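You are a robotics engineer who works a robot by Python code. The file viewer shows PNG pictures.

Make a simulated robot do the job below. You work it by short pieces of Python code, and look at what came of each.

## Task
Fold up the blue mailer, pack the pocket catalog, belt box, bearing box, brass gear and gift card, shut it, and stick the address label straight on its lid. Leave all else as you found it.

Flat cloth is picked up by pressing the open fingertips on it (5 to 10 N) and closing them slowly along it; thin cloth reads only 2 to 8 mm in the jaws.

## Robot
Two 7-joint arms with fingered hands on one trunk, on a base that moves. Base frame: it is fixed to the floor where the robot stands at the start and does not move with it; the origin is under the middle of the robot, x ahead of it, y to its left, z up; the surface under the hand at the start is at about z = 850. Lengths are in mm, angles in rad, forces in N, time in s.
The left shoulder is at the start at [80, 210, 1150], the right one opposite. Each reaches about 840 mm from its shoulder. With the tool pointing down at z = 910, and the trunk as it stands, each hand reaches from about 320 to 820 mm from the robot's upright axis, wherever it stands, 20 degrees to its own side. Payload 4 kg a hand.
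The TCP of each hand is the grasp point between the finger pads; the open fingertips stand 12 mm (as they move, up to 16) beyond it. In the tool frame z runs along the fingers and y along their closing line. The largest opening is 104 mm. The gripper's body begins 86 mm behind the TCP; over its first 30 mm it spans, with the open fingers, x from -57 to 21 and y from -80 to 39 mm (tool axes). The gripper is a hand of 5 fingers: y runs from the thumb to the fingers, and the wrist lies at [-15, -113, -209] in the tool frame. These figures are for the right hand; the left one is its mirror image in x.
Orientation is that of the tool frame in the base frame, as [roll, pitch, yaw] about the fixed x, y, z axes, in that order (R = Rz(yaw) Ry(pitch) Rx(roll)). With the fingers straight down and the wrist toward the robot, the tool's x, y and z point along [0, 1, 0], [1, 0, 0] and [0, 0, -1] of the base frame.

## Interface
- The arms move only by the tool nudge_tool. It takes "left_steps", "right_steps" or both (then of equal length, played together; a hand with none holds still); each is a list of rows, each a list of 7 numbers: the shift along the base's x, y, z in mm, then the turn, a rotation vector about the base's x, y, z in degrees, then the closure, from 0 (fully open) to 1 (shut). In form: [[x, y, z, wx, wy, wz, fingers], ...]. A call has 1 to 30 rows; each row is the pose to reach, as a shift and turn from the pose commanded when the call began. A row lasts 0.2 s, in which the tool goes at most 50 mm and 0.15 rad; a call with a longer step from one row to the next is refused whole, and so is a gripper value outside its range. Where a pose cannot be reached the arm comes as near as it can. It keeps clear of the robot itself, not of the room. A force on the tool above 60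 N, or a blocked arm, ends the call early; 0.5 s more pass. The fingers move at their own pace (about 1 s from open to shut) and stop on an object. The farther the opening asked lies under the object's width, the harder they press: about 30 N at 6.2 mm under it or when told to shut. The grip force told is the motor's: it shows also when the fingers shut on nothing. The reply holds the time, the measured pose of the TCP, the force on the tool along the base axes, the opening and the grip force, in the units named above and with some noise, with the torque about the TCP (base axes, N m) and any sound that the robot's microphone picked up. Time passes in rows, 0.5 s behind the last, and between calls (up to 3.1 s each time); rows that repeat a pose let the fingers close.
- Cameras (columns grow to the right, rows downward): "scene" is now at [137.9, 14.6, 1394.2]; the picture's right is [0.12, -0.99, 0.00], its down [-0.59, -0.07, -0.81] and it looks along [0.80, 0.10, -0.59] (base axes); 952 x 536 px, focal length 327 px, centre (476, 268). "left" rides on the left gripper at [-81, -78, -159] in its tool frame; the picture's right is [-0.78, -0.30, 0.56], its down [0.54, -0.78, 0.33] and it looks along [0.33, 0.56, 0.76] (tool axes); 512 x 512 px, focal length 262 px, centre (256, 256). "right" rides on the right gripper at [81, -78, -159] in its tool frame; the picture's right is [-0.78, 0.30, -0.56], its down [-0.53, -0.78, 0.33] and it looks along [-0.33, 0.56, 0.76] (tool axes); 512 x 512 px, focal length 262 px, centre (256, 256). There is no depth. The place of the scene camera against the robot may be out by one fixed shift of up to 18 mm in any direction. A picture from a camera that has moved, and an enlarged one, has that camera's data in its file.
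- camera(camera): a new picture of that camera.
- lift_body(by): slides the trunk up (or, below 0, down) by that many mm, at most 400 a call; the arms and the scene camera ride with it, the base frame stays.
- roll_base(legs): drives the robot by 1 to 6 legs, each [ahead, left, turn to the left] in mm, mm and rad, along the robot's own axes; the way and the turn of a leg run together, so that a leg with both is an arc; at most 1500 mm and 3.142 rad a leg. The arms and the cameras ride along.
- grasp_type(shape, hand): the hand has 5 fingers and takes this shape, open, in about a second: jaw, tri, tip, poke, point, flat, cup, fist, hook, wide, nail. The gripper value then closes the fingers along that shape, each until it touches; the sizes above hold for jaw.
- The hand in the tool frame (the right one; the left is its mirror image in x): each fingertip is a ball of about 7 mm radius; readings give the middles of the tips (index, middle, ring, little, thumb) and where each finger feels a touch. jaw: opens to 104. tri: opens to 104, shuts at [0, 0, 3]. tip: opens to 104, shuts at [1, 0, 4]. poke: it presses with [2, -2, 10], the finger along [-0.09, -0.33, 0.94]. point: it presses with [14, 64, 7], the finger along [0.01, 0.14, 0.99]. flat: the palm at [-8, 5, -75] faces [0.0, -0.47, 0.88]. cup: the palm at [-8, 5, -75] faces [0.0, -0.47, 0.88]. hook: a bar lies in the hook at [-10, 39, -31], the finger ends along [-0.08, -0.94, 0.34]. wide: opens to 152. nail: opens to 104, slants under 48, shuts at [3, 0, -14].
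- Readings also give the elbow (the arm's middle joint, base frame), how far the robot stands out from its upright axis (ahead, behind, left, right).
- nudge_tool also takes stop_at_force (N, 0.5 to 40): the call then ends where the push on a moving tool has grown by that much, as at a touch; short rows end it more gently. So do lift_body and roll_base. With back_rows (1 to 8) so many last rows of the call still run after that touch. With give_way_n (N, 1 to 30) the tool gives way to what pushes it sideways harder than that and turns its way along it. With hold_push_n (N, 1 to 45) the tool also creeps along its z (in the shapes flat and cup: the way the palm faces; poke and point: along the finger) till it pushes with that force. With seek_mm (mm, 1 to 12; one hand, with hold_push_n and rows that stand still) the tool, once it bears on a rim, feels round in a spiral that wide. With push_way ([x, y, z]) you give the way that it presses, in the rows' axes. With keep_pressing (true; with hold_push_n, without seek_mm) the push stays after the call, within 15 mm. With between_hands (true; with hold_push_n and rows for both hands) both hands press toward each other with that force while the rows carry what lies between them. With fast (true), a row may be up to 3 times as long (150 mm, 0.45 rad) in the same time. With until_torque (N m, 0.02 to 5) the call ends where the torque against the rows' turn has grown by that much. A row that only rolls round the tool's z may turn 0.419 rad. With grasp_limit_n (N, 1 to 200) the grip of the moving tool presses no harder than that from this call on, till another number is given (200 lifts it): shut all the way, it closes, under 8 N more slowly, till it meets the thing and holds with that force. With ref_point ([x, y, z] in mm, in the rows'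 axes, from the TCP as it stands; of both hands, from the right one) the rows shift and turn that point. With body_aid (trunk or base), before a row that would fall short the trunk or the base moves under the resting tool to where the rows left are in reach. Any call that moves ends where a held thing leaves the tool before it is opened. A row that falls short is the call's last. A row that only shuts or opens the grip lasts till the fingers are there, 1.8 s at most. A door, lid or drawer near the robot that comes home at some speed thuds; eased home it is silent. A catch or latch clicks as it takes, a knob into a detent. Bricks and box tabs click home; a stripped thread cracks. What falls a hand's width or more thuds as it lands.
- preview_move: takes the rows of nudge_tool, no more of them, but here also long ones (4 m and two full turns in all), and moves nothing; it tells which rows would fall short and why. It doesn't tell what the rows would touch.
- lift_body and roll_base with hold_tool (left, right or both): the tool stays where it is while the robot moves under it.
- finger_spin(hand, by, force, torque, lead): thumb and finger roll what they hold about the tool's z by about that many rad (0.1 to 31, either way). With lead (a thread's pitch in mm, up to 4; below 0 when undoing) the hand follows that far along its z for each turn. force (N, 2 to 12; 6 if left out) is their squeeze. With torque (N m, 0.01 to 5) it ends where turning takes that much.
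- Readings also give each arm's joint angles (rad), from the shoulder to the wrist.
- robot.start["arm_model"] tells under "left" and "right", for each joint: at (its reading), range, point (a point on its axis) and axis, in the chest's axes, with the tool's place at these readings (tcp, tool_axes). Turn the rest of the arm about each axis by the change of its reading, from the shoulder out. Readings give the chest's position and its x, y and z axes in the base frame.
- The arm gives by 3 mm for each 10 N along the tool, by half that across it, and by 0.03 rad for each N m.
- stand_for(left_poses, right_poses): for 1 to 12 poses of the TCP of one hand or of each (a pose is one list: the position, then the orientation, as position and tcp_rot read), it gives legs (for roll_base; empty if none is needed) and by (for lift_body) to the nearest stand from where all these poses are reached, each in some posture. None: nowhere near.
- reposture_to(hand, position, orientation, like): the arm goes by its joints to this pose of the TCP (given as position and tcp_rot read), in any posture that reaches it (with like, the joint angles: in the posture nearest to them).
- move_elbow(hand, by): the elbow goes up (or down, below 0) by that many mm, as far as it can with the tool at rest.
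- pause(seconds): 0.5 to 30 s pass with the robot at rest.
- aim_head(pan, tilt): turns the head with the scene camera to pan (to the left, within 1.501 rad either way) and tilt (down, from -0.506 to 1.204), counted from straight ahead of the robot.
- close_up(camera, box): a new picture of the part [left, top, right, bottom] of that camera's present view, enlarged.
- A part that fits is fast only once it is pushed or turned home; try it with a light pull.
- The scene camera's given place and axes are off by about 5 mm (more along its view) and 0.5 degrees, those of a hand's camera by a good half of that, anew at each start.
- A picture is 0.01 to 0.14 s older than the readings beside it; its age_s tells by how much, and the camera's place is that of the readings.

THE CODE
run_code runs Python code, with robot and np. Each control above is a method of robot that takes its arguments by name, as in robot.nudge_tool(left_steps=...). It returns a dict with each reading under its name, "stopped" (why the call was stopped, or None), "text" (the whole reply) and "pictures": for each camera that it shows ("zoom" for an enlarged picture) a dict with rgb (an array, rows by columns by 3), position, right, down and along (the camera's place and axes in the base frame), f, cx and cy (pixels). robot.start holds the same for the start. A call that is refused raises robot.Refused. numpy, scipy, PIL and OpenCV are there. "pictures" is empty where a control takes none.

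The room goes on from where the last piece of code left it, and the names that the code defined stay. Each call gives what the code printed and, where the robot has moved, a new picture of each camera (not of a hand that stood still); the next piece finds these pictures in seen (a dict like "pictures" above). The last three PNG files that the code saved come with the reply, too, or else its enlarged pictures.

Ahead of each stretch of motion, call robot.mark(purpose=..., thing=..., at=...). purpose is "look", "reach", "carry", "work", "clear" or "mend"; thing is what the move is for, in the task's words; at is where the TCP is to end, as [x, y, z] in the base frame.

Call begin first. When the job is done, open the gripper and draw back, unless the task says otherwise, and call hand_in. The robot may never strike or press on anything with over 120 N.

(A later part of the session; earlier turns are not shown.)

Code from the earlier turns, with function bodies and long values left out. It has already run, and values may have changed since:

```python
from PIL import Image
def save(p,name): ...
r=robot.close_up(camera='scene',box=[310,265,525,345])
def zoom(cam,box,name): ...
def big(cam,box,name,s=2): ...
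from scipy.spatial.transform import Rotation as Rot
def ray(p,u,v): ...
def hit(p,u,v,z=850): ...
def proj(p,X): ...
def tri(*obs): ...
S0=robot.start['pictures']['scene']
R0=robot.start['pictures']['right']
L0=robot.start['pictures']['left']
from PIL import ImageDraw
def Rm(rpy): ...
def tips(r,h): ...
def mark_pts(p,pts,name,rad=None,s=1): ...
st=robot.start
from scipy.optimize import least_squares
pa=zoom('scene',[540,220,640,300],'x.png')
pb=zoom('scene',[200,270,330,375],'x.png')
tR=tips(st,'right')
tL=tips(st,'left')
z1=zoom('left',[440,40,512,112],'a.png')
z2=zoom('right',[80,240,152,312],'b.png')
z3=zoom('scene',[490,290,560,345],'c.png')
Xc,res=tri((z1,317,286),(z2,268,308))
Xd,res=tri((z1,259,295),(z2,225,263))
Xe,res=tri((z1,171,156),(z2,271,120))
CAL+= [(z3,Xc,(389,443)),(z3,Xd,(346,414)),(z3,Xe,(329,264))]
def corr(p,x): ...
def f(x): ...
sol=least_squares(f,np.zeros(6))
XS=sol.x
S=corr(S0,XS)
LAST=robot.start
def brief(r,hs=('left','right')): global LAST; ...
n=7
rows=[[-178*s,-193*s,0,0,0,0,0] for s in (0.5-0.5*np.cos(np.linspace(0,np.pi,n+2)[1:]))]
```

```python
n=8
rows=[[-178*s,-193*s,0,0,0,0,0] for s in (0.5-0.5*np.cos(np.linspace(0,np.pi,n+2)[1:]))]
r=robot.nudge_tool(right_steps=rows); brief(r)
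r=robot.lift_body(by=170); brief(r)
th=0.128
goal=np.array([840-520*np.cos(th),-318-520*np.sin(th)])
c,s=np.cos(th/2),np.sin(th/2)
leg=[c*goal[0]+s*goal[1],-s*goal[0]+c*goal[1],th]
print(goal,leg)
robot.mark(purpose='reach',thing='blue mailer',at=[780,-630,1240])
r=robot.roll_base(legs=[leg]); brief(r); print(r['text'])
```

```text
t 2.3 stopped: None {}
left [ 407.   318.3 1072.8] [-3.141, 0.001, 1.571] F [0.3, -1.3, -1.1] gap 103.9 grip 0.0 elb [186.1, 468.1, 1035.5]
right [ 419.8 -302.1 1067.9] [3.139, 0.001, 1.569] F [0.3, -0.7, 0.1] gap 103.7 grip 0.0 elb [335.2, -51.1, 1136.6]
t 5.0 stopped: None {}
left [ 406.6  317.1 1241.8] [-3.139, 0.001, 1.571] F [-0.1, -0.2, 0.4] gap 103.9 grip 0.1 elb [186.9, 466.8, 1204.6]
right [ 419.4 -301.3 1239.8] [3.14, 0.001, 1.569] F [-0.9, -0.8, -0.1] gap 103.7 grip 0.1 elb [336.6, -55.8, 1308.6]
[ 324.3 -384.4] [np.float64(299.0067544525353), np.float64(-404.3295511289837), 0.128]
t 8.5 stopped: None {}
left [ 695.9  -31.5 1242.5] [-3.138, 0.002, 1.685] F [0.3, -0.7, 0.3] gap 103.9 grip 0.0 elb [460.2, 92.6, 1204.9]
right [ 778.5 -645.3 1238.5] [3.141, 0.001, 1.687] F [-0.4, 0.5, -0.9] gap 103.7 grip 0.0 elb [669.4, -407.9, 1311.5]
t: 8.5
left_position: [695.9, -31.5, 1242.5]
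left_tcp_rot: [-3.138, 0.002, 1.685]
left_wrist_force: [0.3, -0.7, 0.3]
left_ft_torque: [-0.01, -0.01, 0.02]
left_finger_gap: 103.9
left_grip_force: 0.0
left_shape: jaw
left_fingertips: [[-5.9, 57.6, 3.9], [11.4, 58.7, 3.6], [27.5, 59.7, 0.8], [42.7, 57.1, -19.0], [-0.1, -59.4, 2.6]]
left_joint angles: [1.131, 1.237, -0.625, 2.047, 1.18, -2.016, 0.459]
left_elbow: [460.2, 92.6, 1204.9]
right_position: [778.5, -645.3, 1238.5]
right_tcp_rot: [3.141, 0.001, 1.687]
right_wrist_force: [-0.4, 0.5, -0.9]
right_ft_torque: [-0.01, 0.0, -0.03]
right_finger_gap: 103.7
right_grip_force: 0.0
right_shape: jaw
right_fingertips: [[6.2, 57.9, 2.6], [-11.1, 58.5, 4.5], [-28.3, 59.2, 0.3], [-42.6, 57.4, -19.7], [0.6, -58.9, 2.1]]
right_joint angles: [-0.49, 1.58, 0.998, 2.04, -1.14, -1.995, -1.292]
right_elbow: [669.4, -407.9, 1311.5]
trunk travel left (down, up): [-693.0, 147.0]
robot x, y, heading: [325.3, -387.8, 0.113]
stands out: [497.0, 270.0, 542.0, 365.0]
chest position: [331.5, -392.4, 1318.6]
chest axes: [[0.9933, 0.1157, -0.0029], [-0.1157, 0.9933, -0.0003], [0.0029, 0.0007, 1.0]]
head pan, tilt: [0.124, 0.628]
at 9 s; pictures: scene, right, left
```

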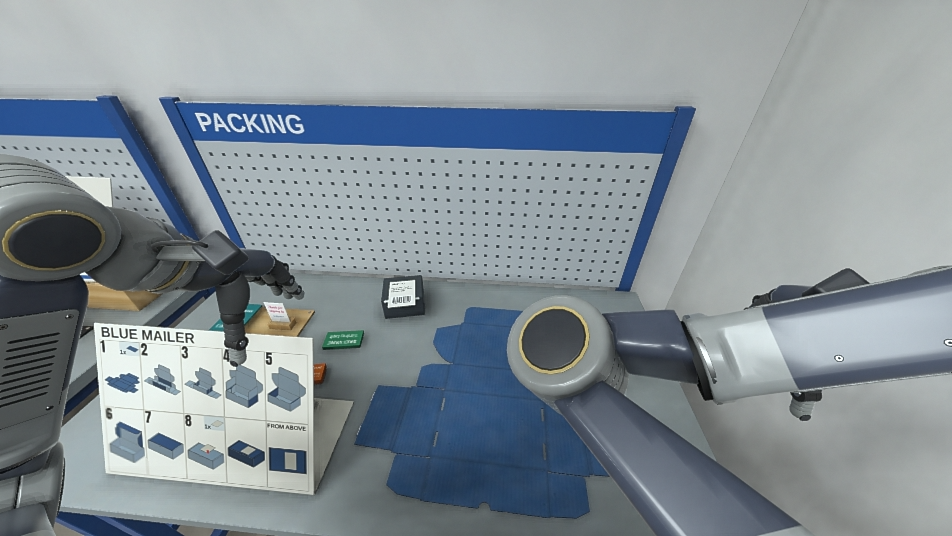

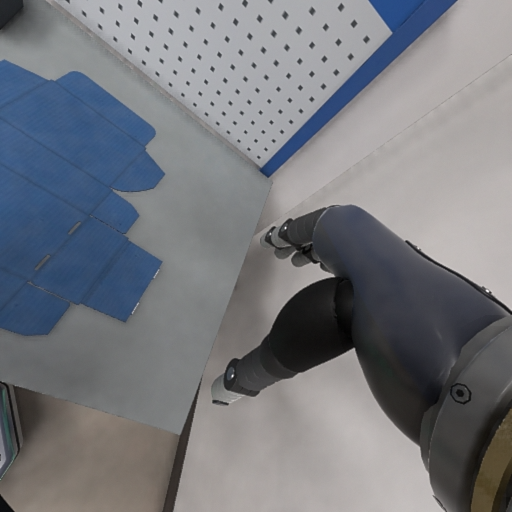

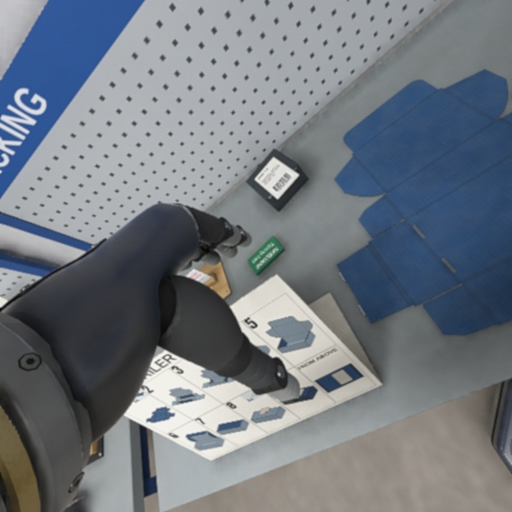

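```python
S1=seen['scene'];R1=seen['right'];L1=seen['left']
def scor(p,r=None):
    r=r or LAST
    h=r['robot x, y, heading'][2]
    x=XS.copy(); x[:3]=Rot.from_euler('z',h).apply(XS[:3]); return corr(p,x)
def zoom(cam,box,name=None):
    r=robot.close_up(camera=cam,box=box); p=r['pictures']['zoom']
    if name: save(p,name)
    return scor(p) if cam=='scene' else p
za=zoom('scene',[200,280,370,400],'a.png')
zb=zoom('scene',[360,265,450,325],'b.png')
zc=zoom('scene',[330,300,620,530],'c.png')
```

```text
at 9 s; pictures: a.png, b.png, c.png
```

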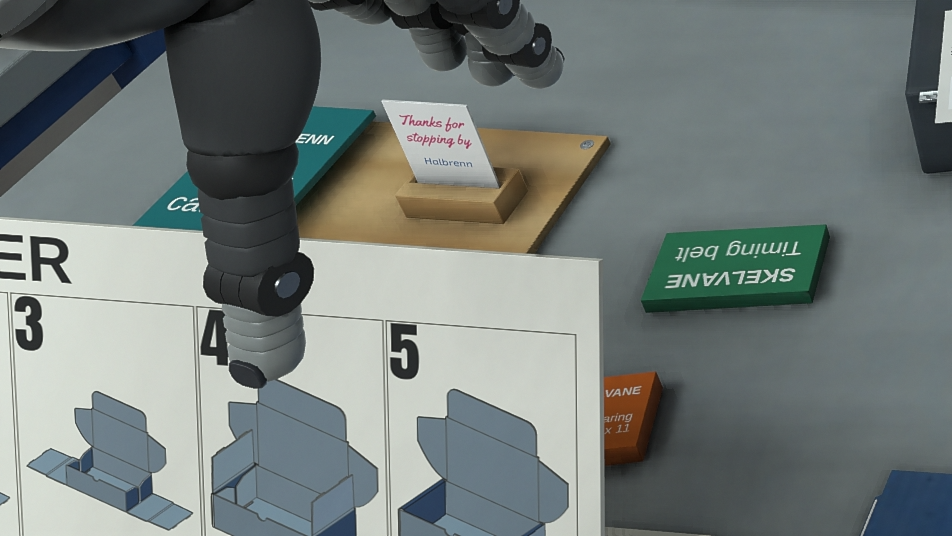

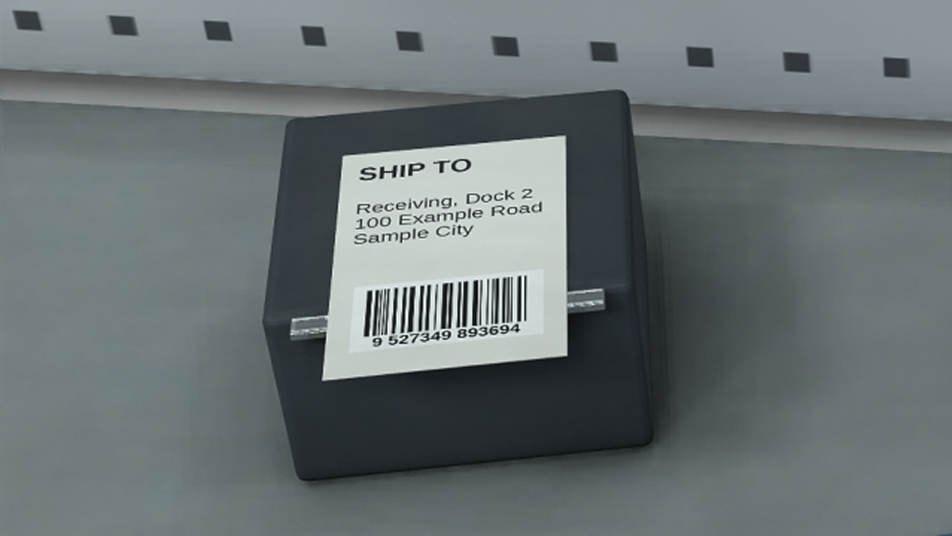

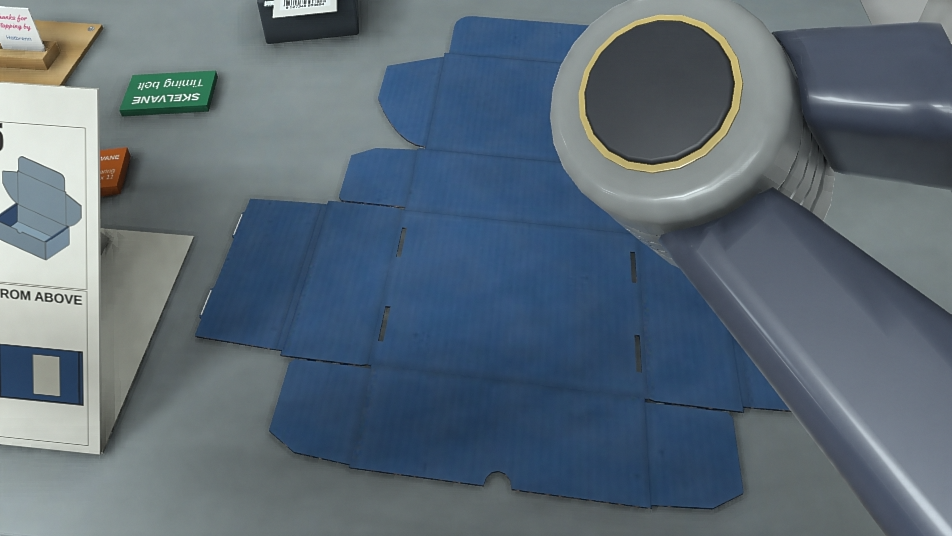

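```python
import cv2
def topview(p,org,ang,ur,vr,z,res=0.6,name=None,grid=50):
    # u ahead (up in the picture), v to the left
    U=np.arange(ur[1],ur[0],-res);V=np.arange(vr[1],vr[0],-res)
    uu,vv=np.meshgrid(U,V,indexing='ij');c,s=np.cos(ang),np.sin(ang)
    X=np.stack([org[0]+c*uu-s*vv,org[1]+s*uu+c*vv,np.full_like(uu,z)],-1).reshape(-1,3)
    uv=proj(p,X).reshape(len(U),len(V),2).astype(np.float32)-0.5
    im=cv2.remap(p['rgb'],uv[...,0],uv[...,1],cv2.INTER_CUBIC)
    im=np.clip((im/255.)**0.75*255,0,255).astype(np.uint8)
    I=Image.fromarray(im);d=ImageDraw.Draw(I)
    if grid:
        for u in np.arange(np.ceil(ur[0]/grid)*grid,ur[1],grid):
            y=(ur[1]-u)/res; d.text((2,y-5),str(int(u)),fill=(255,255,0))
            for v in np.arange(np.ceil(vr[0]/grid)*grid,vr[1],grid):
                x=(vr[1]-v)/res; d.line([x-3,y,x+3,y],fill=(255,255,0)); d.line([x,y-3,x,y+3],fill=(255,255,0))
        for v in np.arange(np.ceil(vr[0]/grid)*grid,vr[1],grid):
            d.text(((vr[1]-v)/res-8,2),str(int(v)),fill=(255,255,0))
    if name: I.save(name)
    return I
zl=zoom('left',[312,50,512,350]); zr=zoom('right',[0,50,200,350])
for p,nm in ((zc,'a.png'),(zl,'b.png'),(zr,'c.png')):
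    topview(p,(840,-318),0.128,(-200,400),(-325,325),853,0.625,nm)
```

```text
at 9 s; pictures: a.png, b.png, c.png
```

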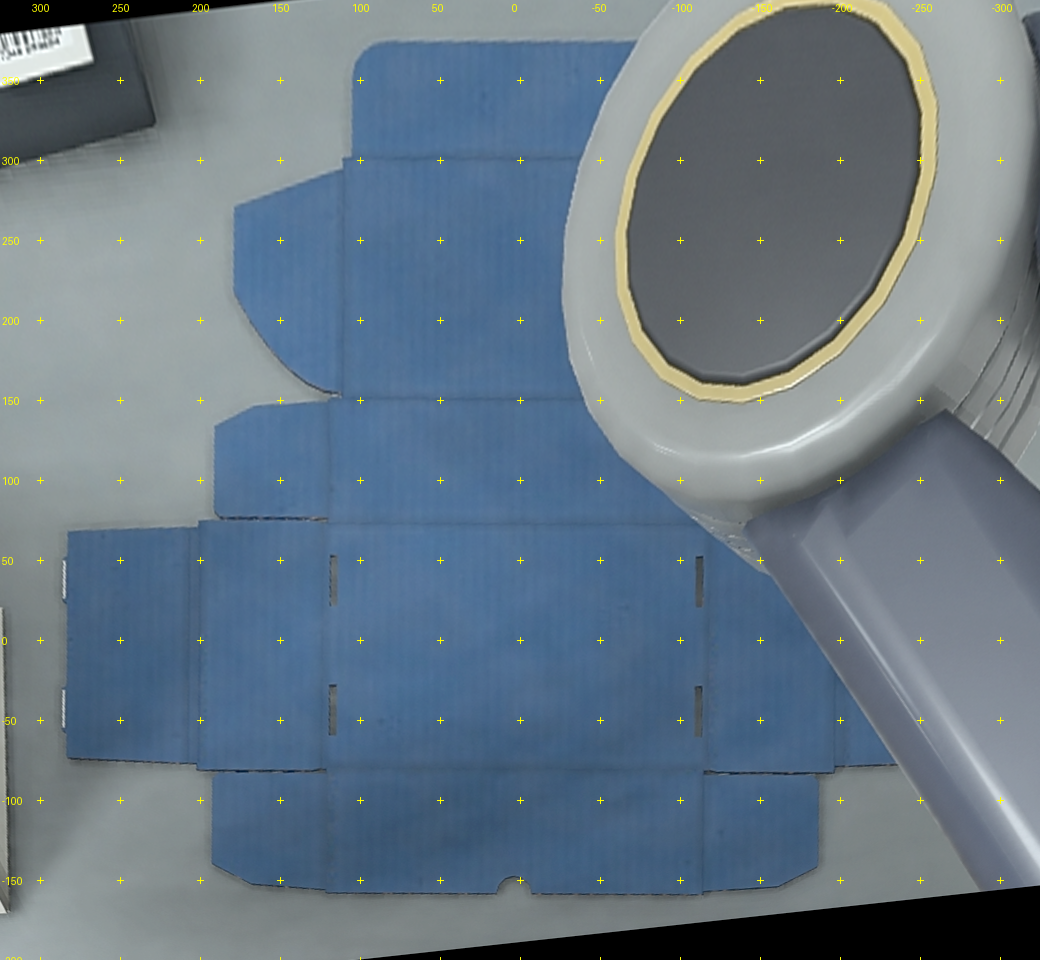

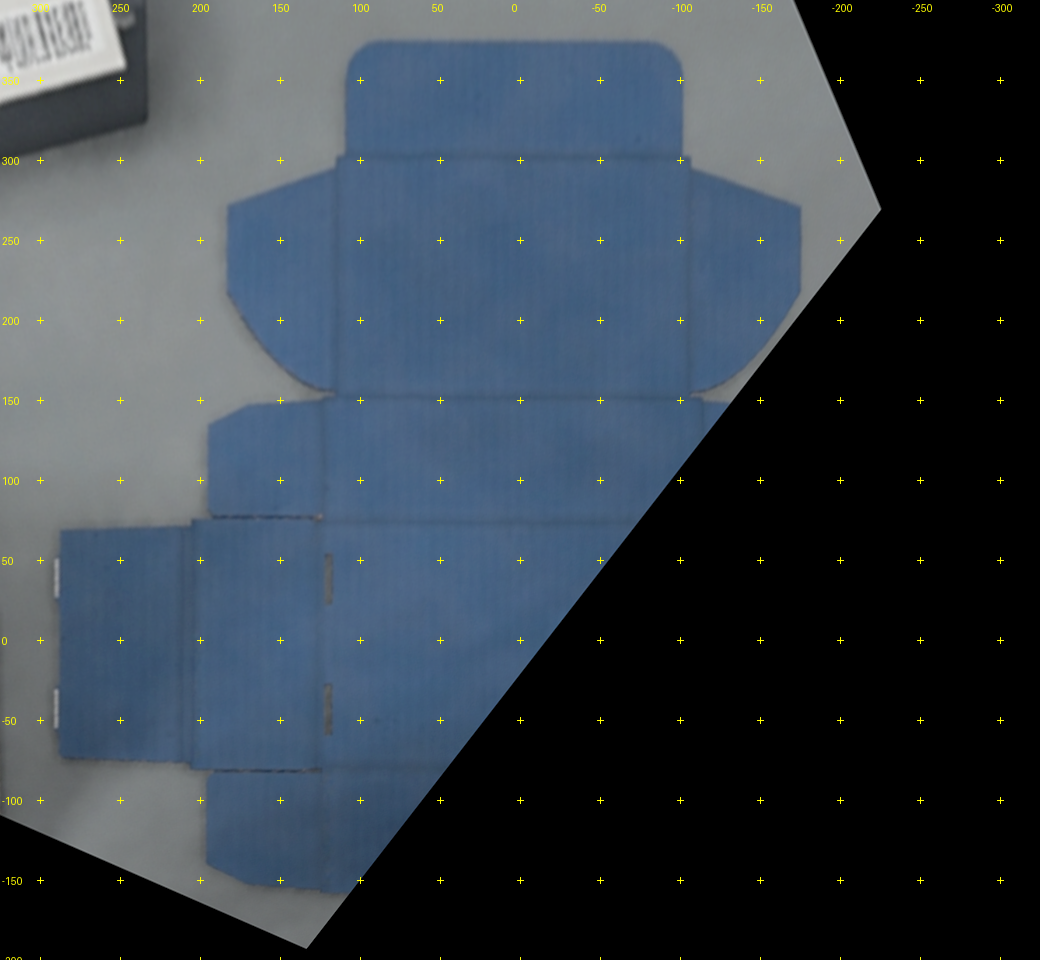

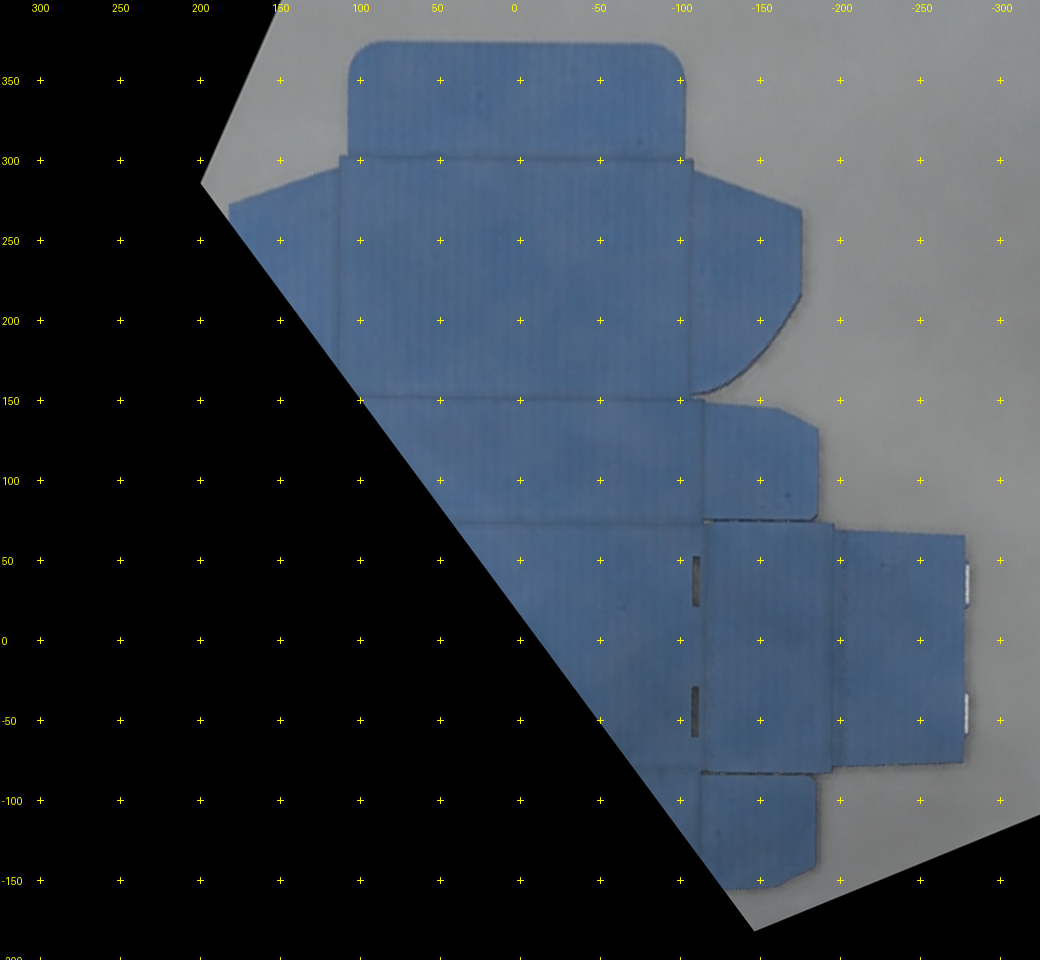

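```python
t1=zoom('right',[200,350,270,420],'a.png'); mark_pts(t1,tips(LAST,'right')[4:],'a.png',7,2)
t2=zoom('scene',[205,315,265,370],'b.png'); mark_pts(t2,tips(LAST,'left')[4:],'b.png',7,1)
t3=zoom('scene',[255,255,315,305],'c.png'); mark_pts(t3,tips(LAST,'left')[:4],'c.png',7,1)
```

```text
at 9 s; pictures: a.png, b.png, c.png
```

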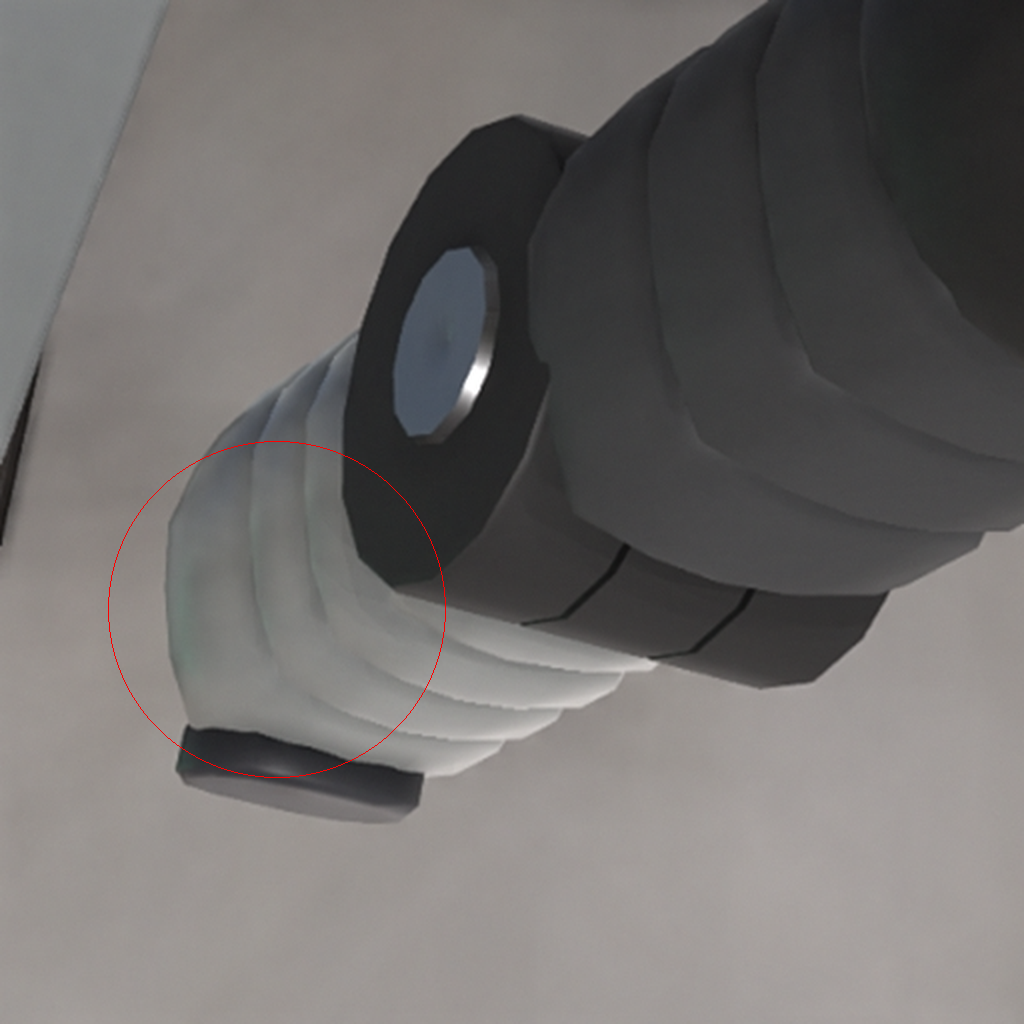

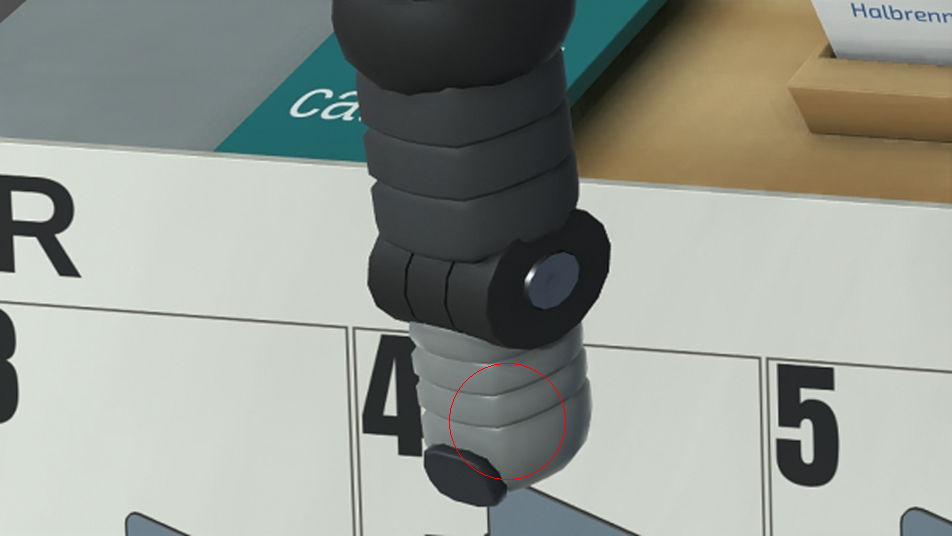

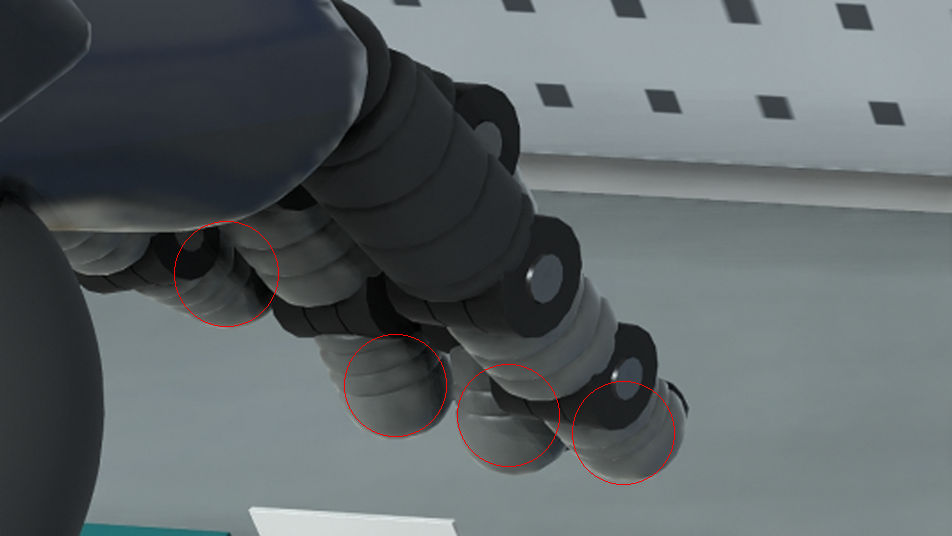

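```python
AM=robot.start['arm_model']
def chest(r=None):
    r=r or LAST
    A=np.array(r['chest axes']).T; U,_,Vt=np.linalg.svd(A)
    return np.array(r['chest position'],float),U@Vt
_M={h:dict(at=np.array(AM[h]['at']),rng=np.array(AM[h]['range']),pt=np.array(AM[h]['point']),ax=np.array(AM[h]['axis'])/np.linalg.norm(AM[h]['axis'],axis=1)[:,None],tcp=np.array(AM[h]['tcp']),R=Rot.from_matrix(np.array(AM[h]['tool_axes']).T).as_matrix()) for h in ('left','right')}
def rodr(a,t):
    K=np.array([[0,-a[2],a[1]],[a[2],0,-a[0]],[-a[1],a[0],0]]); return np.eye(3)+np.sin(t)*K+(1-np.cos(t))*K@K
def fk(h,q,ch=None):
    m=_M[h]; cp,cR=ch or chest(); R=cR.copy(); t=cp.copy(); P=[];A=[]
    for i in range(7):
        P.append(R@m['pt'][i]+t);A.append(R@m['ax'][i])
        Ri=rodr(m['ax'][i],q[i]-m['at'][i]); t=t+R@(m['pt'][i]-Ri@m['pt'][i]); R=R@Ri
    return R@m['tcp']+t,R@m['R'],np.array(P),np.array(A)
def ik(h,pos,R,q0,ch=None,it=60,pull=0.0):
    m=_M[h]; q=np.array(q0,float); lo,hi=m['rng'].T
    for k in range(it):
        p,Rc,P,A=fk(h,q,ch)
        e=np.r_[(pos-p)/300,Rot.from_matrix(R@Rc.T).as_rotvec()]
        J=np.vstack([np.cross(A,p-P).T/300,A.T])
        Ji=J.T@np.linalg.inv(J@J.T+1e-3*np.eye(6)); dq=Ji@e
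        if pull and k<it-10:
            x=(q-(lo+hi)/2)/((hi-lo)/2); dq+=(np.eye(7)-Ji@J)@(-pull*x**5)
        n=np.abs(dq).max()
        if n>0.3: dq*=0.3/n
        q=np.clip(q+dq,lo,hi)
        if not pull and np.linalg.norm(e)<1e-4: break
    p,Rc,P,A=fk(h,q,ch)
    return q,np.linalg.norm(pos-p)+300*np.linalg.norm(Rot.from_matrix(R@Rc.T).as_rotvec()),np.minimum(q-lo,hi-q).min(),P
for h in ('left','right'):
    p,R,P,A=fk(h,LAST[h+'_joint angles']); print(p,LAST[h+'_position'],P[3],LAST[h+'_elbow'],np.round(Rot.from_matrix(R).as_euler('xyz'),3).tolist())
# box frame
BO=np.array([836.0,-314.5,850.]);BA=0.126
def RB(): return Rot.from_euler('z',BA).as_matrix()
def W(u,v,w): return BO+RB()@np.array([u,v,w],float)
def B(X): return (np.array(X)-BO)@RB()
RD=np.array([[0,1,0],[1,0,0],[0,0,-1.]]).T
def ori(yaw=0,tilt=0,roll=0):
    # yaw: heading of tool y from +u (deg, to the left); tilt>0: fingers point forward (toward tool y); roll about heading
    return RB()@Rot.from_euler('z',yaw,degrees=True).as_matrix()@Rot.from_euler('x',roll,degrees=True).as_matrix()@Rot.from_euler('y',-tilt,degrees=True).as_matrix()@RD
rng=np.random.default_rng(0)
def sols(h,pos,R,ch=None,n=14):
    out=[]
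    lo,hi=_M[h]['rng'].T
    for k in range(n):
        q,e,mg,P=ik(h,pos,R,rng.uniform(lo,hi)*0.7+0.3*(lo+hi)/2,ch,it=90,pull=0.3)
        if e<2 and not any(np.abs(q-o[0]).max()<0.3 for o in out): out.append((q,mg,P))
    return sorted(out,key=lambda o:-o[1])
def show(h,pos,R,ch=None):
    for q,mg,P in sols(h,pos,R,ch)[:4]: print('   ',np.round(q,2).tolist(),'mg %.2f'%mg,'elb',B(P[3]),'wr',B(P[5]))
print('chest',B(LAST['chest position']))
for nm,h,pos,R in [('front',"right",W(-110,-60,50),ori(0,40)),('front20',"right",W(-110,-60,50),ori(20,30)),('hold','left',W(20,80,10),ori(-60,0)),('side','right',W(0,-240,50),ori(90,40)),('side0','right',W(0,-120,60),ori(90,0)),('sideL','left',W(0,120,60),ori(-90,0)),('down','right',W(0,-60,10),ori(0,0))]:
    print(nm);show(h,pos,R)
```

```text
[ 693.5  -33.  1244.2] [695.9, -31.5, 1242.5] [ 461.1   91.2 1205.4] [460.2, 92.6, 1204.9] [-3.141, -0.0, 1.686]
[ 777.5 -647.3 1240.2] [778.5, -645.3, 1238.5] [ 669.5 -408.6 1310.6] [669.4, -407.9, 1311.5] [3.139, -0.001, 1.685]
chest [-510.3  -13.9  468.6]
front
    [-0.43, -0.35, -0.35, 1.65, -1.63, -0.76, 1.7] mg 0.80 elb [-543.3 -280.7  193.2] wr [-331.3  -74.9  137.4]
    [0.11, -0.47, -0.62, 1.65, 1.22, 0.52, -1.36] mg 0.69 elb [-585.4 -219.3  208. ] wr [-331.4  -75.   137.3]
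    [0.7, -0.74, -0.72, 1.65, -0.09, 0.26, -0.39] mg 0.41 elb [-606.   -96.1  257.6] wr [-331.3  -75.1  137.3]
    [1.15, -1.01, -0.6, 1.65, 1.85, -0.57, -2.69] mg 0.14 elb [-551.1   10.8  323.7] wr [-331.4  -74.9  137.3]
front20
    [-0.37, -0.41, -0.1, 1.82, -0.45, -0.27, 0.44] mg 0.74 elb [-563.8 -276.3  201.3] wr [-295.4 -143.5  174.5]
    [-0.04, -0.44, -0.3, 1.82, -0.02, -0.24, -0.11] mg 0.71 elb [-579.9 -235.8  205. ] wr [-295.4 -143.5  174.5]
    [0.17, -0.47, -0.41, 1.82, 0.3, -0.25, -0.52] mg 0.68 elb [-587.3 -206.4  209.7] wr [-295.4 -143.5  174.4]
    [-1.22, -0.47, 0.39, 1.82, 2.26, 0.5, -1.95] mg 0.60 elb [-496.4 -364.4  208.7] wr [-295.5 -143.5  174.4]
hold
    [0.52, 0.56, -0.89, 1.17, 0.91, -1.1, -0.88] mg 0.91 elb [-309.1  279.6  207.8] wr [-23.8 185.8 219.1]
    [-0.14, 0.44, 0.2, 1.17, 0.5, -1.31, -1.15] mg 0.70 elb [-322.7  174.2  189.2] wr [-23.8 185.8 219.2]
    [-0.44, 0.51, 0.7, 1.17, 0.3, -1.37, -1.29] mg 0.64 elb [-317.5  124.9  199.3] wr [-23.8 185.8 219.2]
    [-0.63, 0.64, 1.12, 1.17, 0.07, -1.4, -1.46] mg 0.60 elb [-303.6   76.   223.6] wr [-23.8 185.8 219.2]
side
side0
    [0.61, 1.07, -1.55, 1.09, -1.4, 1.09, 1.87] mg 0.91 elb [-232.9 -394.5  323.7] wr [  14.9 -233.4  269.2]
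    [0.58, 0.92, -1.29, 1.09, 1.49, -1.24, -1.27] mg 0.76 elb [-250.8 -373.2  282.4] wr [  15.1 -233.5  269.1]
    [0.46, 0.75, -0.89, 1.09, 1.18, -1.43, -1.32] mg 0.58 elb [-268.7 -328.4  240.2] wr [  15.  -233.5  269.1]
    [-0.52, 1.36, 2.03, 1.09, 2.07, 1.49, 0.8] mg 0.52 elb [-187.4  -65.   414.4] wr [  15.  -233.4  269.2]
sideL
    [0.71, 1.04, -1.52, 1.1, -1.43, 1.16, 1.81] mg 0.85 elb [-245.9  375.   316.3] wr [ 15.1 233.4 269.2]
    [0.62, 0.8, -1.05, 1.1, 1.3, -1.41, -1.35] mg 0.60 elb [-270.   327.8  253.2] wr [ 14.9 233.5 269.2]
    [-0.44, 1.36, 2.04, 1.1, 2.04, 1.52, 0.74] mg 0.49 elb [-173.    49.9  415.1] wr [ 15.1 233.5 269.2]
down
    [-0.93, 0.31, 0.63, 1.39, -0.39, -1.03, 0.35] mg 0.94 elb [-399.2 -158.6  177.7] wr [-113.4  -75.   219.2]
    [-0.38, 0.26, -0.09, 1.39, -0.28, -1.08, 0.52] mg 0.93 elb [-380.1 -206.   173.7] wr [-113.4  -75.   219.2]
    [0.09, 0.32, -0.71, 1.39, -0.18, -1.11, 0.68] mg 0.89 elb [-356.7 -246.9  179.1] wr [-113.4  -75.   219.2]
    [0.4, 0.52, -1.27, 1.39, -0.01, -1.14, 0.93] mg 0.87 elb [-311.9 -300.2  204.7] wr [-113.4  -75.   219.2]
at 9 s; pictures: none, as the robot has not moved
```

```python
from scipy.spatial.transform import Slerp
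from scipy.interpolate import PchipInterpolator
CMD={}
def sync(h,clo=None,r=None):
    r=r or LAST
    CMD[h]=(np.array(r[h+'_position'],float),Rm(r[h+'_tcp_rot']),CMD[h][2] if clo is None else clo)
sync('left',0);sync('right',0)
def dense(h,wps,smooth=True,start=None):
    s0=start or CMD[h]; P=[s0]
    for w in wps:
        P.append((np.array(w[0],float) if w[0] is not None else P[-1][0], w[1] if len(w)>1 and w[1] is not None else P[-1][1], w[2] if len(w)>2 and w[2] is not None else P[-1][2]))
    d=[max(np.linalg.norm(b[0]-a[0])/50,Rot.from_matrix(b[1]@a[1].T).magnitude()/0.15,abs(b[2]-a[2])*4,1e-3) for a,b in zip(P,P[1:])]
    s=np.r_[0,np.cumsum(d)]; pos=np.array([p[0] for p in P])
    fp=PchipInterpolator(s,pos) if smooth and len(P)>2 else (lambda t:np.array([np.interp(t,s,pos[:,k]) for k in range(3)]).T)
    sl=Slerp(s,Rot.from_matrix([p[1] for p in P]))
    def ev(x):
        t=np.clip(np.array(x)*s[-1],0,s[-1]); return list(zip(fp(t),sl(t).as_matrix(),np.interp(t,s,[p[2] for p in P])))
    return ev,s[-1]
def prof(n,ease=True):
    v=np.ones(n)
    if ease and n>=5: v[0]=v[-1]=0.4; v[1]=v[-2]=0.8
    elif ease and n>=3: v[0]=v[-1]=0.6
    return np.cumsum(v)/v.sum()
def plan(speed=0.85,n=None,smooth=True,ease=True,**kw):
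    E={h:dense(h,w,smooth) for h,w in kw.items()}
    N=n or max(1,int(np.ceil(max(e[1] for e in E.values())/speed)))
    while True:
        out={h:e[0](prof(N,ease)) for h,e in E.items()}; ok=True
        for h,pp in out.items():
            q=[CMD[h]]+pp
            for a,b in zip(q,q[1:]):
                if np.linalg.norm(b[0]-a[0])>(49 if n else min(49,50*speed*1.15)) or Rot.from_matrix(b[1]@a[1].T).magnitude()>0.147: ok=False
        if ok: return out
        N+=1
def torows(h,pp):
    p0,R0_,_=CMD[h]
    return [[float(x) for x in (*(p-p0),*np.degrees(Rot.from_matrix(R@R0_.T).as_rotvec()),min(1,max(0,c)))] for p,R,c in pp]
def prev(pl):
    r=robot.preview_move(**{h+'_steps':torows(h,pp)[:30] for h,pp in pl.items()}); print(r['text']); return r
def state(r=None,hs=('left','right')):
    r=r or LAST
    for h in hs:
        R=RB().T@Rm(r[h+'_tcp_rot'])@RD.T; y,p_,ro=Rot.from_matrix(R).as_euler('ZXY',degrees=True)
        print(h[0].upper(),B(r[h+'_position']),'yaw %.0f roll %.0f tilt %.0f'%(y,p_,-ro),'F',np.array(r[h+'_wrist_force'])@RB(),'gap',r[h+'_finger_gap'],'grip',r[h+'_grip_force'],'elb',B(r[h+'_elbow']),'q',np.round(r[h+'_joint angles'],2).tolist())
KNOWN=set(robot.start.keys())
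def got(r,hs=('left','right'),quiet=False):
    global LAST
    LAST=r
    ex={k:r[k] for k in r if k not in KNOWN}
    if not quiet or r['stopped']:
        print('t',r['t'],'stopped:',r['stopped'],ex); state(r,hs)
    for l in r['text'].split('\n'):
        if l.split(':')[0] not in KNOWN and l.split(':')[0] not in ex: print('  >>',l)
    return r
def run(pl,quiet=False,**opt):
    N=len(next(iter(pl.values())))
    k=int(np.ceil(N/30)); cuts=np.linspace(0,N,k+1).astype(int)
    for a,b in zip(cuts,cuts[1:]):
        r=robot.nudge_tool(**{h+'_steps':torows(h,pp[a:b]) for h,pp in pl.items()},**opt)
        got(r,quiet=quiet or b<N)
        for h,pp in pl.items():
            CMD[h]=pp[b-1]
            if r['stopped'] or any(o in opt for o in ('hold_push_n','give_way_n','back_rows')): sync(h)
            else:
                e=np.linalg.norm(CMD[h][0]-r[h+'_position'])
                if e>4: print('  !!',h,'off by',B(r[h+'_position'])-B(CMD[h][0]))
        if r['stopped']: break
    return r
def mk(purpose,thing,at): robot.mark(purpose=purpose,thing=thing,at=[float(round(x,1)) for x in at])
# obstacles: instruction card
CARD=[np.array(x,float) for x in ([628,-21,855],[568,398,855],[760,-2,1122])]
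def dcard(X):
    a,b,c=CARD;e1=b-a;e2=c-a
    s=np.clip((X-a)@e1/(e1@e1),0,1);t=np.clip((X-a)@e2/(e2@e2),0,1)
    return np.linalg.norm(X-(a+s[:,None]*e1+t[:,None]*e2),axis=1)
def body(h,q,ch=None):
    p,R,P,A=fk(h,q,ch); m=1 if h=='right' else -1
    seg=lambda a,b,r,n=6:[(a+(b-a)*t,r) for t in np.linspace(0,1,n)]
    T=lambda x,y,z:p+R@np.array([m*x,y,z])
    return seg(P[1],P[3],55)+seg(P[3],P[4],62,3)+seg(P[4],P[5],52,8)+[(P[5],68)]+seg(P[5],T(-15,-10,-95),42)+[(T(81,-78,-159),32)]
def check(pl):
    for h,pp in pl.items():
        q=np.array(LAST[h+'_joint angles']);worst=[1e9,1e9,1e9,0]
        for p,R,c in pp:
            q,e,mg,P=ik(h,p,R,q,it=25,pull=0.1); bd=body(h,q);X=np.array([b[0] for b in bd]);rr=np.array([b[1] for b in bd])
            over=B(X)[:,0]>-290
            worst=[min(worst[0],(dcard(X)-rr).min()),min(worst[1],(X[over,2]-850-rr[over]).min() if over.any() else 1e9),min(worst[2],mg),max(worst[3],e)]
        print(h,len(pp),'rows; card %.0f table %.0f margin %.2f err %.1f'%tuple(worst),'q',np.round(q,2).tolist(),'elb',B(P[3]))
state()
pl=plan(left=[(W(-30,150,260),ori(-30),0.3),(W(15,70,30),ori(-60),0.7)],right=[(W(-140,-80,70),ori(0),0.6)])
check(pl);prev(pl)
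print(B(tri((scor(S1),314.5,337),(L1,276,275))[0]))
```

```text
L [-103.4  298.4  392.5] yaw -1 roll -0 tilt -0 F [ 0.2 -0.7  0.3] gap 103.9 grip 0.0 elb [-321.7  451.1  354.9] q [1.13, 1.24, -0.62, 2.05, 1.18, -2.02, 0.46]
R [ -98.6 -321.   388.5] yaw -1 roll -0 tilt 0 F [-0.3  0.5 -0.9] gap 103.7 grip 0.0 elb [-177.   -71.7  461.5] q [-0.49, 1.58, 1.0, 2.04, -1.14, -2.0, -1.29]
left 12 rows; card 56 table 83 margin 0.26 err 0.0 q [0.7, 0.84, -1.46, 1.25, 1.21, -0.88, -0.63] elb [-272.1  350.   267. ]
right 12 rows; card 317 table 123 margin 0.23 err 0.0 q [-1.64, 1.34, 2.26, 1.99, -0.4, -0.61, -1.02] elb [-468.    67.7  412.7]
every row is in reach
left fingertips at the last pose, as now bent (base frame): [[870.0, -293.0, 878.0], [884.0, -284.0, 877.0], [898.0, -274.0, 881.0], [908.0, -263.0, 900.0], [804.0, -197.0, 879.0]]
right fingertips at the last pose, as now bent (base frame): [[763.0, -399.0, 918.0], [766.0, -416.0, 917.0], [768.0, -433.0, 921.0], [768.0, -448.0, 940.0], [648.0, -420.0, 919.0]]
[ -5.  332.1 248. ]
at 9 s; pictures: scene
```

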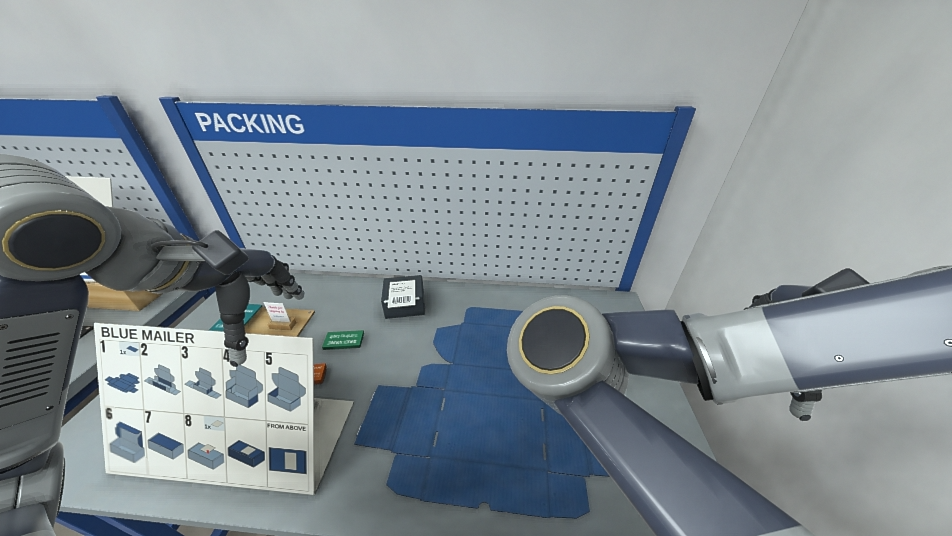

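```python
CARD=[np.array([628,-21,855.]),np.array([568,398,855.]),W(2,330,253)]
def repo_check(h,q1):
    q0=np.array(LAST[h+'_joint angles'])
    for t in np.linspace(0,1,7):
        q=q0+(q1-q0)*t; p,R,P,A=fk(h,q); bd=body(h,q);X=np.array([b[0] for b in bd]);rr=np.array([b[1] for b in bd])
        print('  ',B(p),'elb',B(P[3]),'card %.0f'%(dcard(X)-rr).min())
def rpy(R): return [float(x) for x in Rot.from_matrix(R).as_euler('xyz')]
tp,tRr=W(-135,-85,100),ori(10)
show('right',tp,tRr)
q1,e,mg,P=ik('right',tp,tRr,[0.2,0.3,-0.9,1.9,0,-1.1,0.6]);print(np.round(q1,2).tolist(),e,mg,B(P[3]))
repo_check('right',q1)
```

```text
[0.96, 0.67, -1.93, 2.07, 0.09, -1.41, 1.01] mg 0.49 elb [-341.7 -394.7  238. ] wr [-244.  -119.4  309.2]
    [1.11, -0.61, -1.22, 2.07, -0.39, -1.18, -0.31] mg 0.49 elb [-529.5  -74.9  226.1] wr [-244.1 -119.5  309.2]
    [0.69, -0.22, -1.07, 2.07, -0.28, -1.31, 0.1] mg 0.49 elb [-505.1 -190.5  178.2] wr [-244.1 -119.5  309.2]
    [-0.05, -0.11, -0.44, 2.07, -0.22, -1.35, 0.26] mg 0.49 elb [-484.8 -236.1  172.1] wr [-244.1 -119.5  309.2]
[0.46, -0.16, -0.89, 2.07, -0.25, -1.33, 0.18] 1.9831345794685997e-05 0.4918586852167106 [-496.1 -212.6  174.3]
   [ -99.8 -322.8  390.2] elb [-177.1  -72.5  460.6] card 425
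   [ -88.7 -394.8  417.6] elb [-170.1 -124.   370.6] card 437
   [ -64.3 -414.5  429.3] elb [-197.5 -179.   290.8] card 476
   [ -30.  -389.7  389.7] elb [-255.  -223.5  228.1] card 519
   [ -15.7 -328.7  292.7] elb [-332.6 -246.6  186.7] card 483
   [ -51.1 -228.3  174.5] elb [-417.4 -242.9  168.9] card 417
   [-135.  -85.  100.] elb [-496.1 -212.6  174.3] card 361
at 9 s; pictures: none, as the robot has not moved
```

```python
q1,e,mg,P=ik('right',tp,tRr,[0.3,0.25,-1.1,2.07,-0.05,-1.4,0.7]);print(np.round(q1,2).tolist(),e,mg,B(P[3]))
mk('reach','blue mailer',tp)
r=got(robot.reposture_to(hand='right',position=[float(x) for x in tp],orientation=rpy(tRr),like=[float(x) for x in q1]))
r=got(robot.grasp_type(shape='nail',hand='right'));print(r['right_fingertips'])
sync('right',0)
pl=plan(left=[(W(-30,150,260),ori(-30),0.3),(W(15,70,35),ori(-60),0.7)],right=[(W(-140,-85,45),ori(10),0.62)])
check(pl);prev(pl)
mk('reach','blue mailer',W(15,70,35))
r=run(pl);print(r['right_fingertips'],r['left_fingertips'])
```

```text
[0.66, -0.21, -1.05, 2.07, -0.27, -1.32, 0.11] 5.447563066763434e-05 0.49188299541200564 [-503.9 -193.8  177.5]
t 13.4 stopped: None {}
L [-105.1  300.2  392.3] yaw -1 roll -0 tilt -0 F [-0.1  0.1 -0.5] gap 103.9 grip 0.1 elb [-320.8  449.8  357. ] q [1.13, 1.24, -0.63, 2.04, 1.18, -2.01, 0.46]
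R [-135.2  -84.2  100.1] yaw 10 roll 0 tilt -0 F [-0.8 -0.5  0.2] gap 103.7 grip 0.1 elb [-501.3 -200.4  178.7] q [0.6, -0.19, -1.0, 2.08, -0.26, -1.33, 0.13]
t 14.3 stopped: None {}
L [-105.1  300.2  392.3] yaw -1 roll -0 tilt -0 F [0.2 0.6 0.3] gap 103.9 grip 0.1 elb [-320.8  449.8  357. ] q [1.13, 1.24, -0.63, 2.04, 1.18, -2.01, 0.46]
R [-135.2  -84.3  100.3] yaw 10 roll 0 tilt -0 F [ 0.2 -0.2 -0.2] gap 97.9 grip 0.0 elb [-501.4 -200.1  176.2] q [0.6, -0.19, -1.0, 2.08, -0.26, -1.33, 0.13]
[[-0.1, 57.7, 2.6], [-9.7, -2.2, -41.6], [-25.8, -7.3, -51.8], [-36.4, -8.2, -55.3], [0.6, -58.9, 2.1]]
left 12 rows; card 83 table 88 margin 0.26 err 0.0 q [0.68, 0.86, -1.46, 1.25, 1.22, -0.89, -0.62] elb [-270.9  352.3  268.5]
right 12 rows; card 346 table 98 margin 0.50 err 0.0 q [0.53, -0.31, -0.84, 1.95, -0.27, -1.1, 0.07] elb [-534.4 -183.6  184.6]
every row is in reach
left fingertips at the last pose, as now bent (base frame): [[870.0, -293.0, 883.0], [884.0, -284.0, 882.0], [898.0, -274.0, 886.0], [908.0, -263.0, 905.0], [804.0, -197.0, 884.0]]
right fingertips at the last pose, as now bent (base frame): [[763.0, -400.0, 893.0], [707.0, -427.0, 942.0], [709.0, -443.0, 950.0], [710.0, -454.0, 956.0], [651.0, -435.0, 892.0]]
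t 18.6 stopped: None {"left joints allow a turn about the tool's z of": [1.571, -3.316], "right joints allow a turn about the tool's z of": [0.524, -4.189]}
L [12.7 70.3 37.5] yaw -60 roll -0 tilt -0 F [-0.1  0.7  0.6] gap 28.6 grip 0.1 elb [-282.2  347.5  262.4] q [0.7, 0.81, -1.41, 1.28, 1.16, -0.93, -0.62]
R [-139.1  -87.2   44.1] yaw 10 roll 0 tilt 0 F [-0.2  0.4 -0.4] gap 39.9 grip 0.1 elb [-539.1 -173.1  191.3] q [0.57, -0.34, -0.85, 1.95, -0.28, -1.07, 0.03]
[[1.3, 27.0, -15.0], [-8.9, -3.9, -47.3], [-24.7, -6.6, -56.2], [-36.5, -7.5, -61.7], [1.3, -27.5, -14.8]] [[-6.7, 22.8, 4.4], [11.3, 23.7, 3.4], [27.4, 23.0, 0.5], [43.6, 25.9, -11.5], [-0.3, -23.7, 3.2]]
at 19 s; pictures: scene, right, left
```

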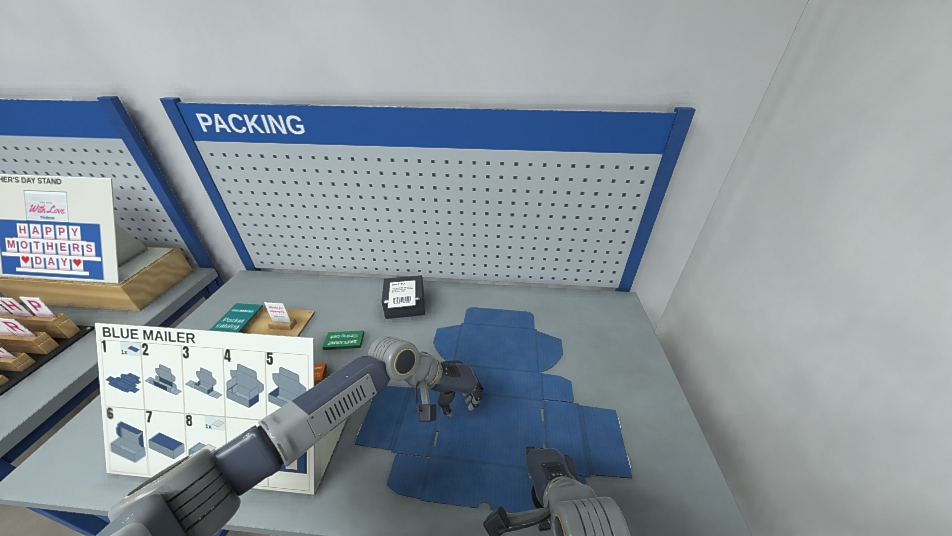

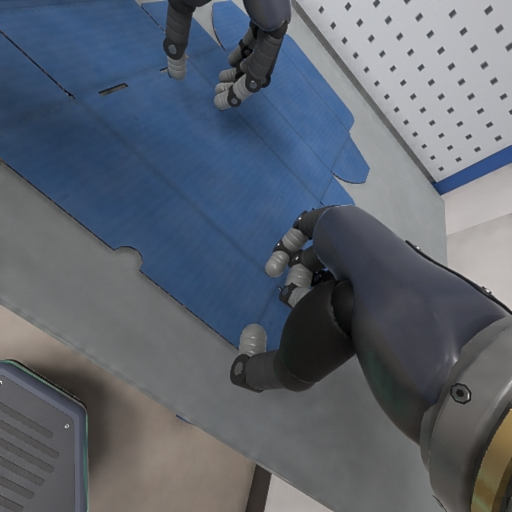

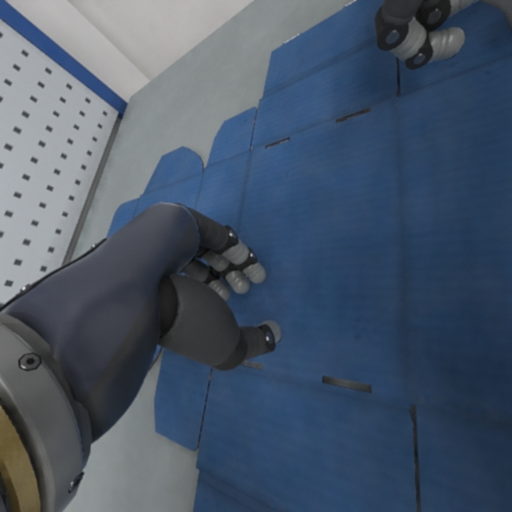

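```python
mk('look','blue mailer',LAST['right_position'])
r=got(robot.aim_head(pan=0.0,tilt=0.95),quiet=True)
n1=zoom('right',[205,225,335,405]); mark_pts(n1,tips(LAST,'right')[[0,4]],'a.png',7,2)
n2=zoom('left',[365,0,475,110]); mark_pts(n2,tips(LAST,'right')[[0,4]],'b.png',7,2)
```

```text
at 20 s; pictures: scene, a.png, b.png
```

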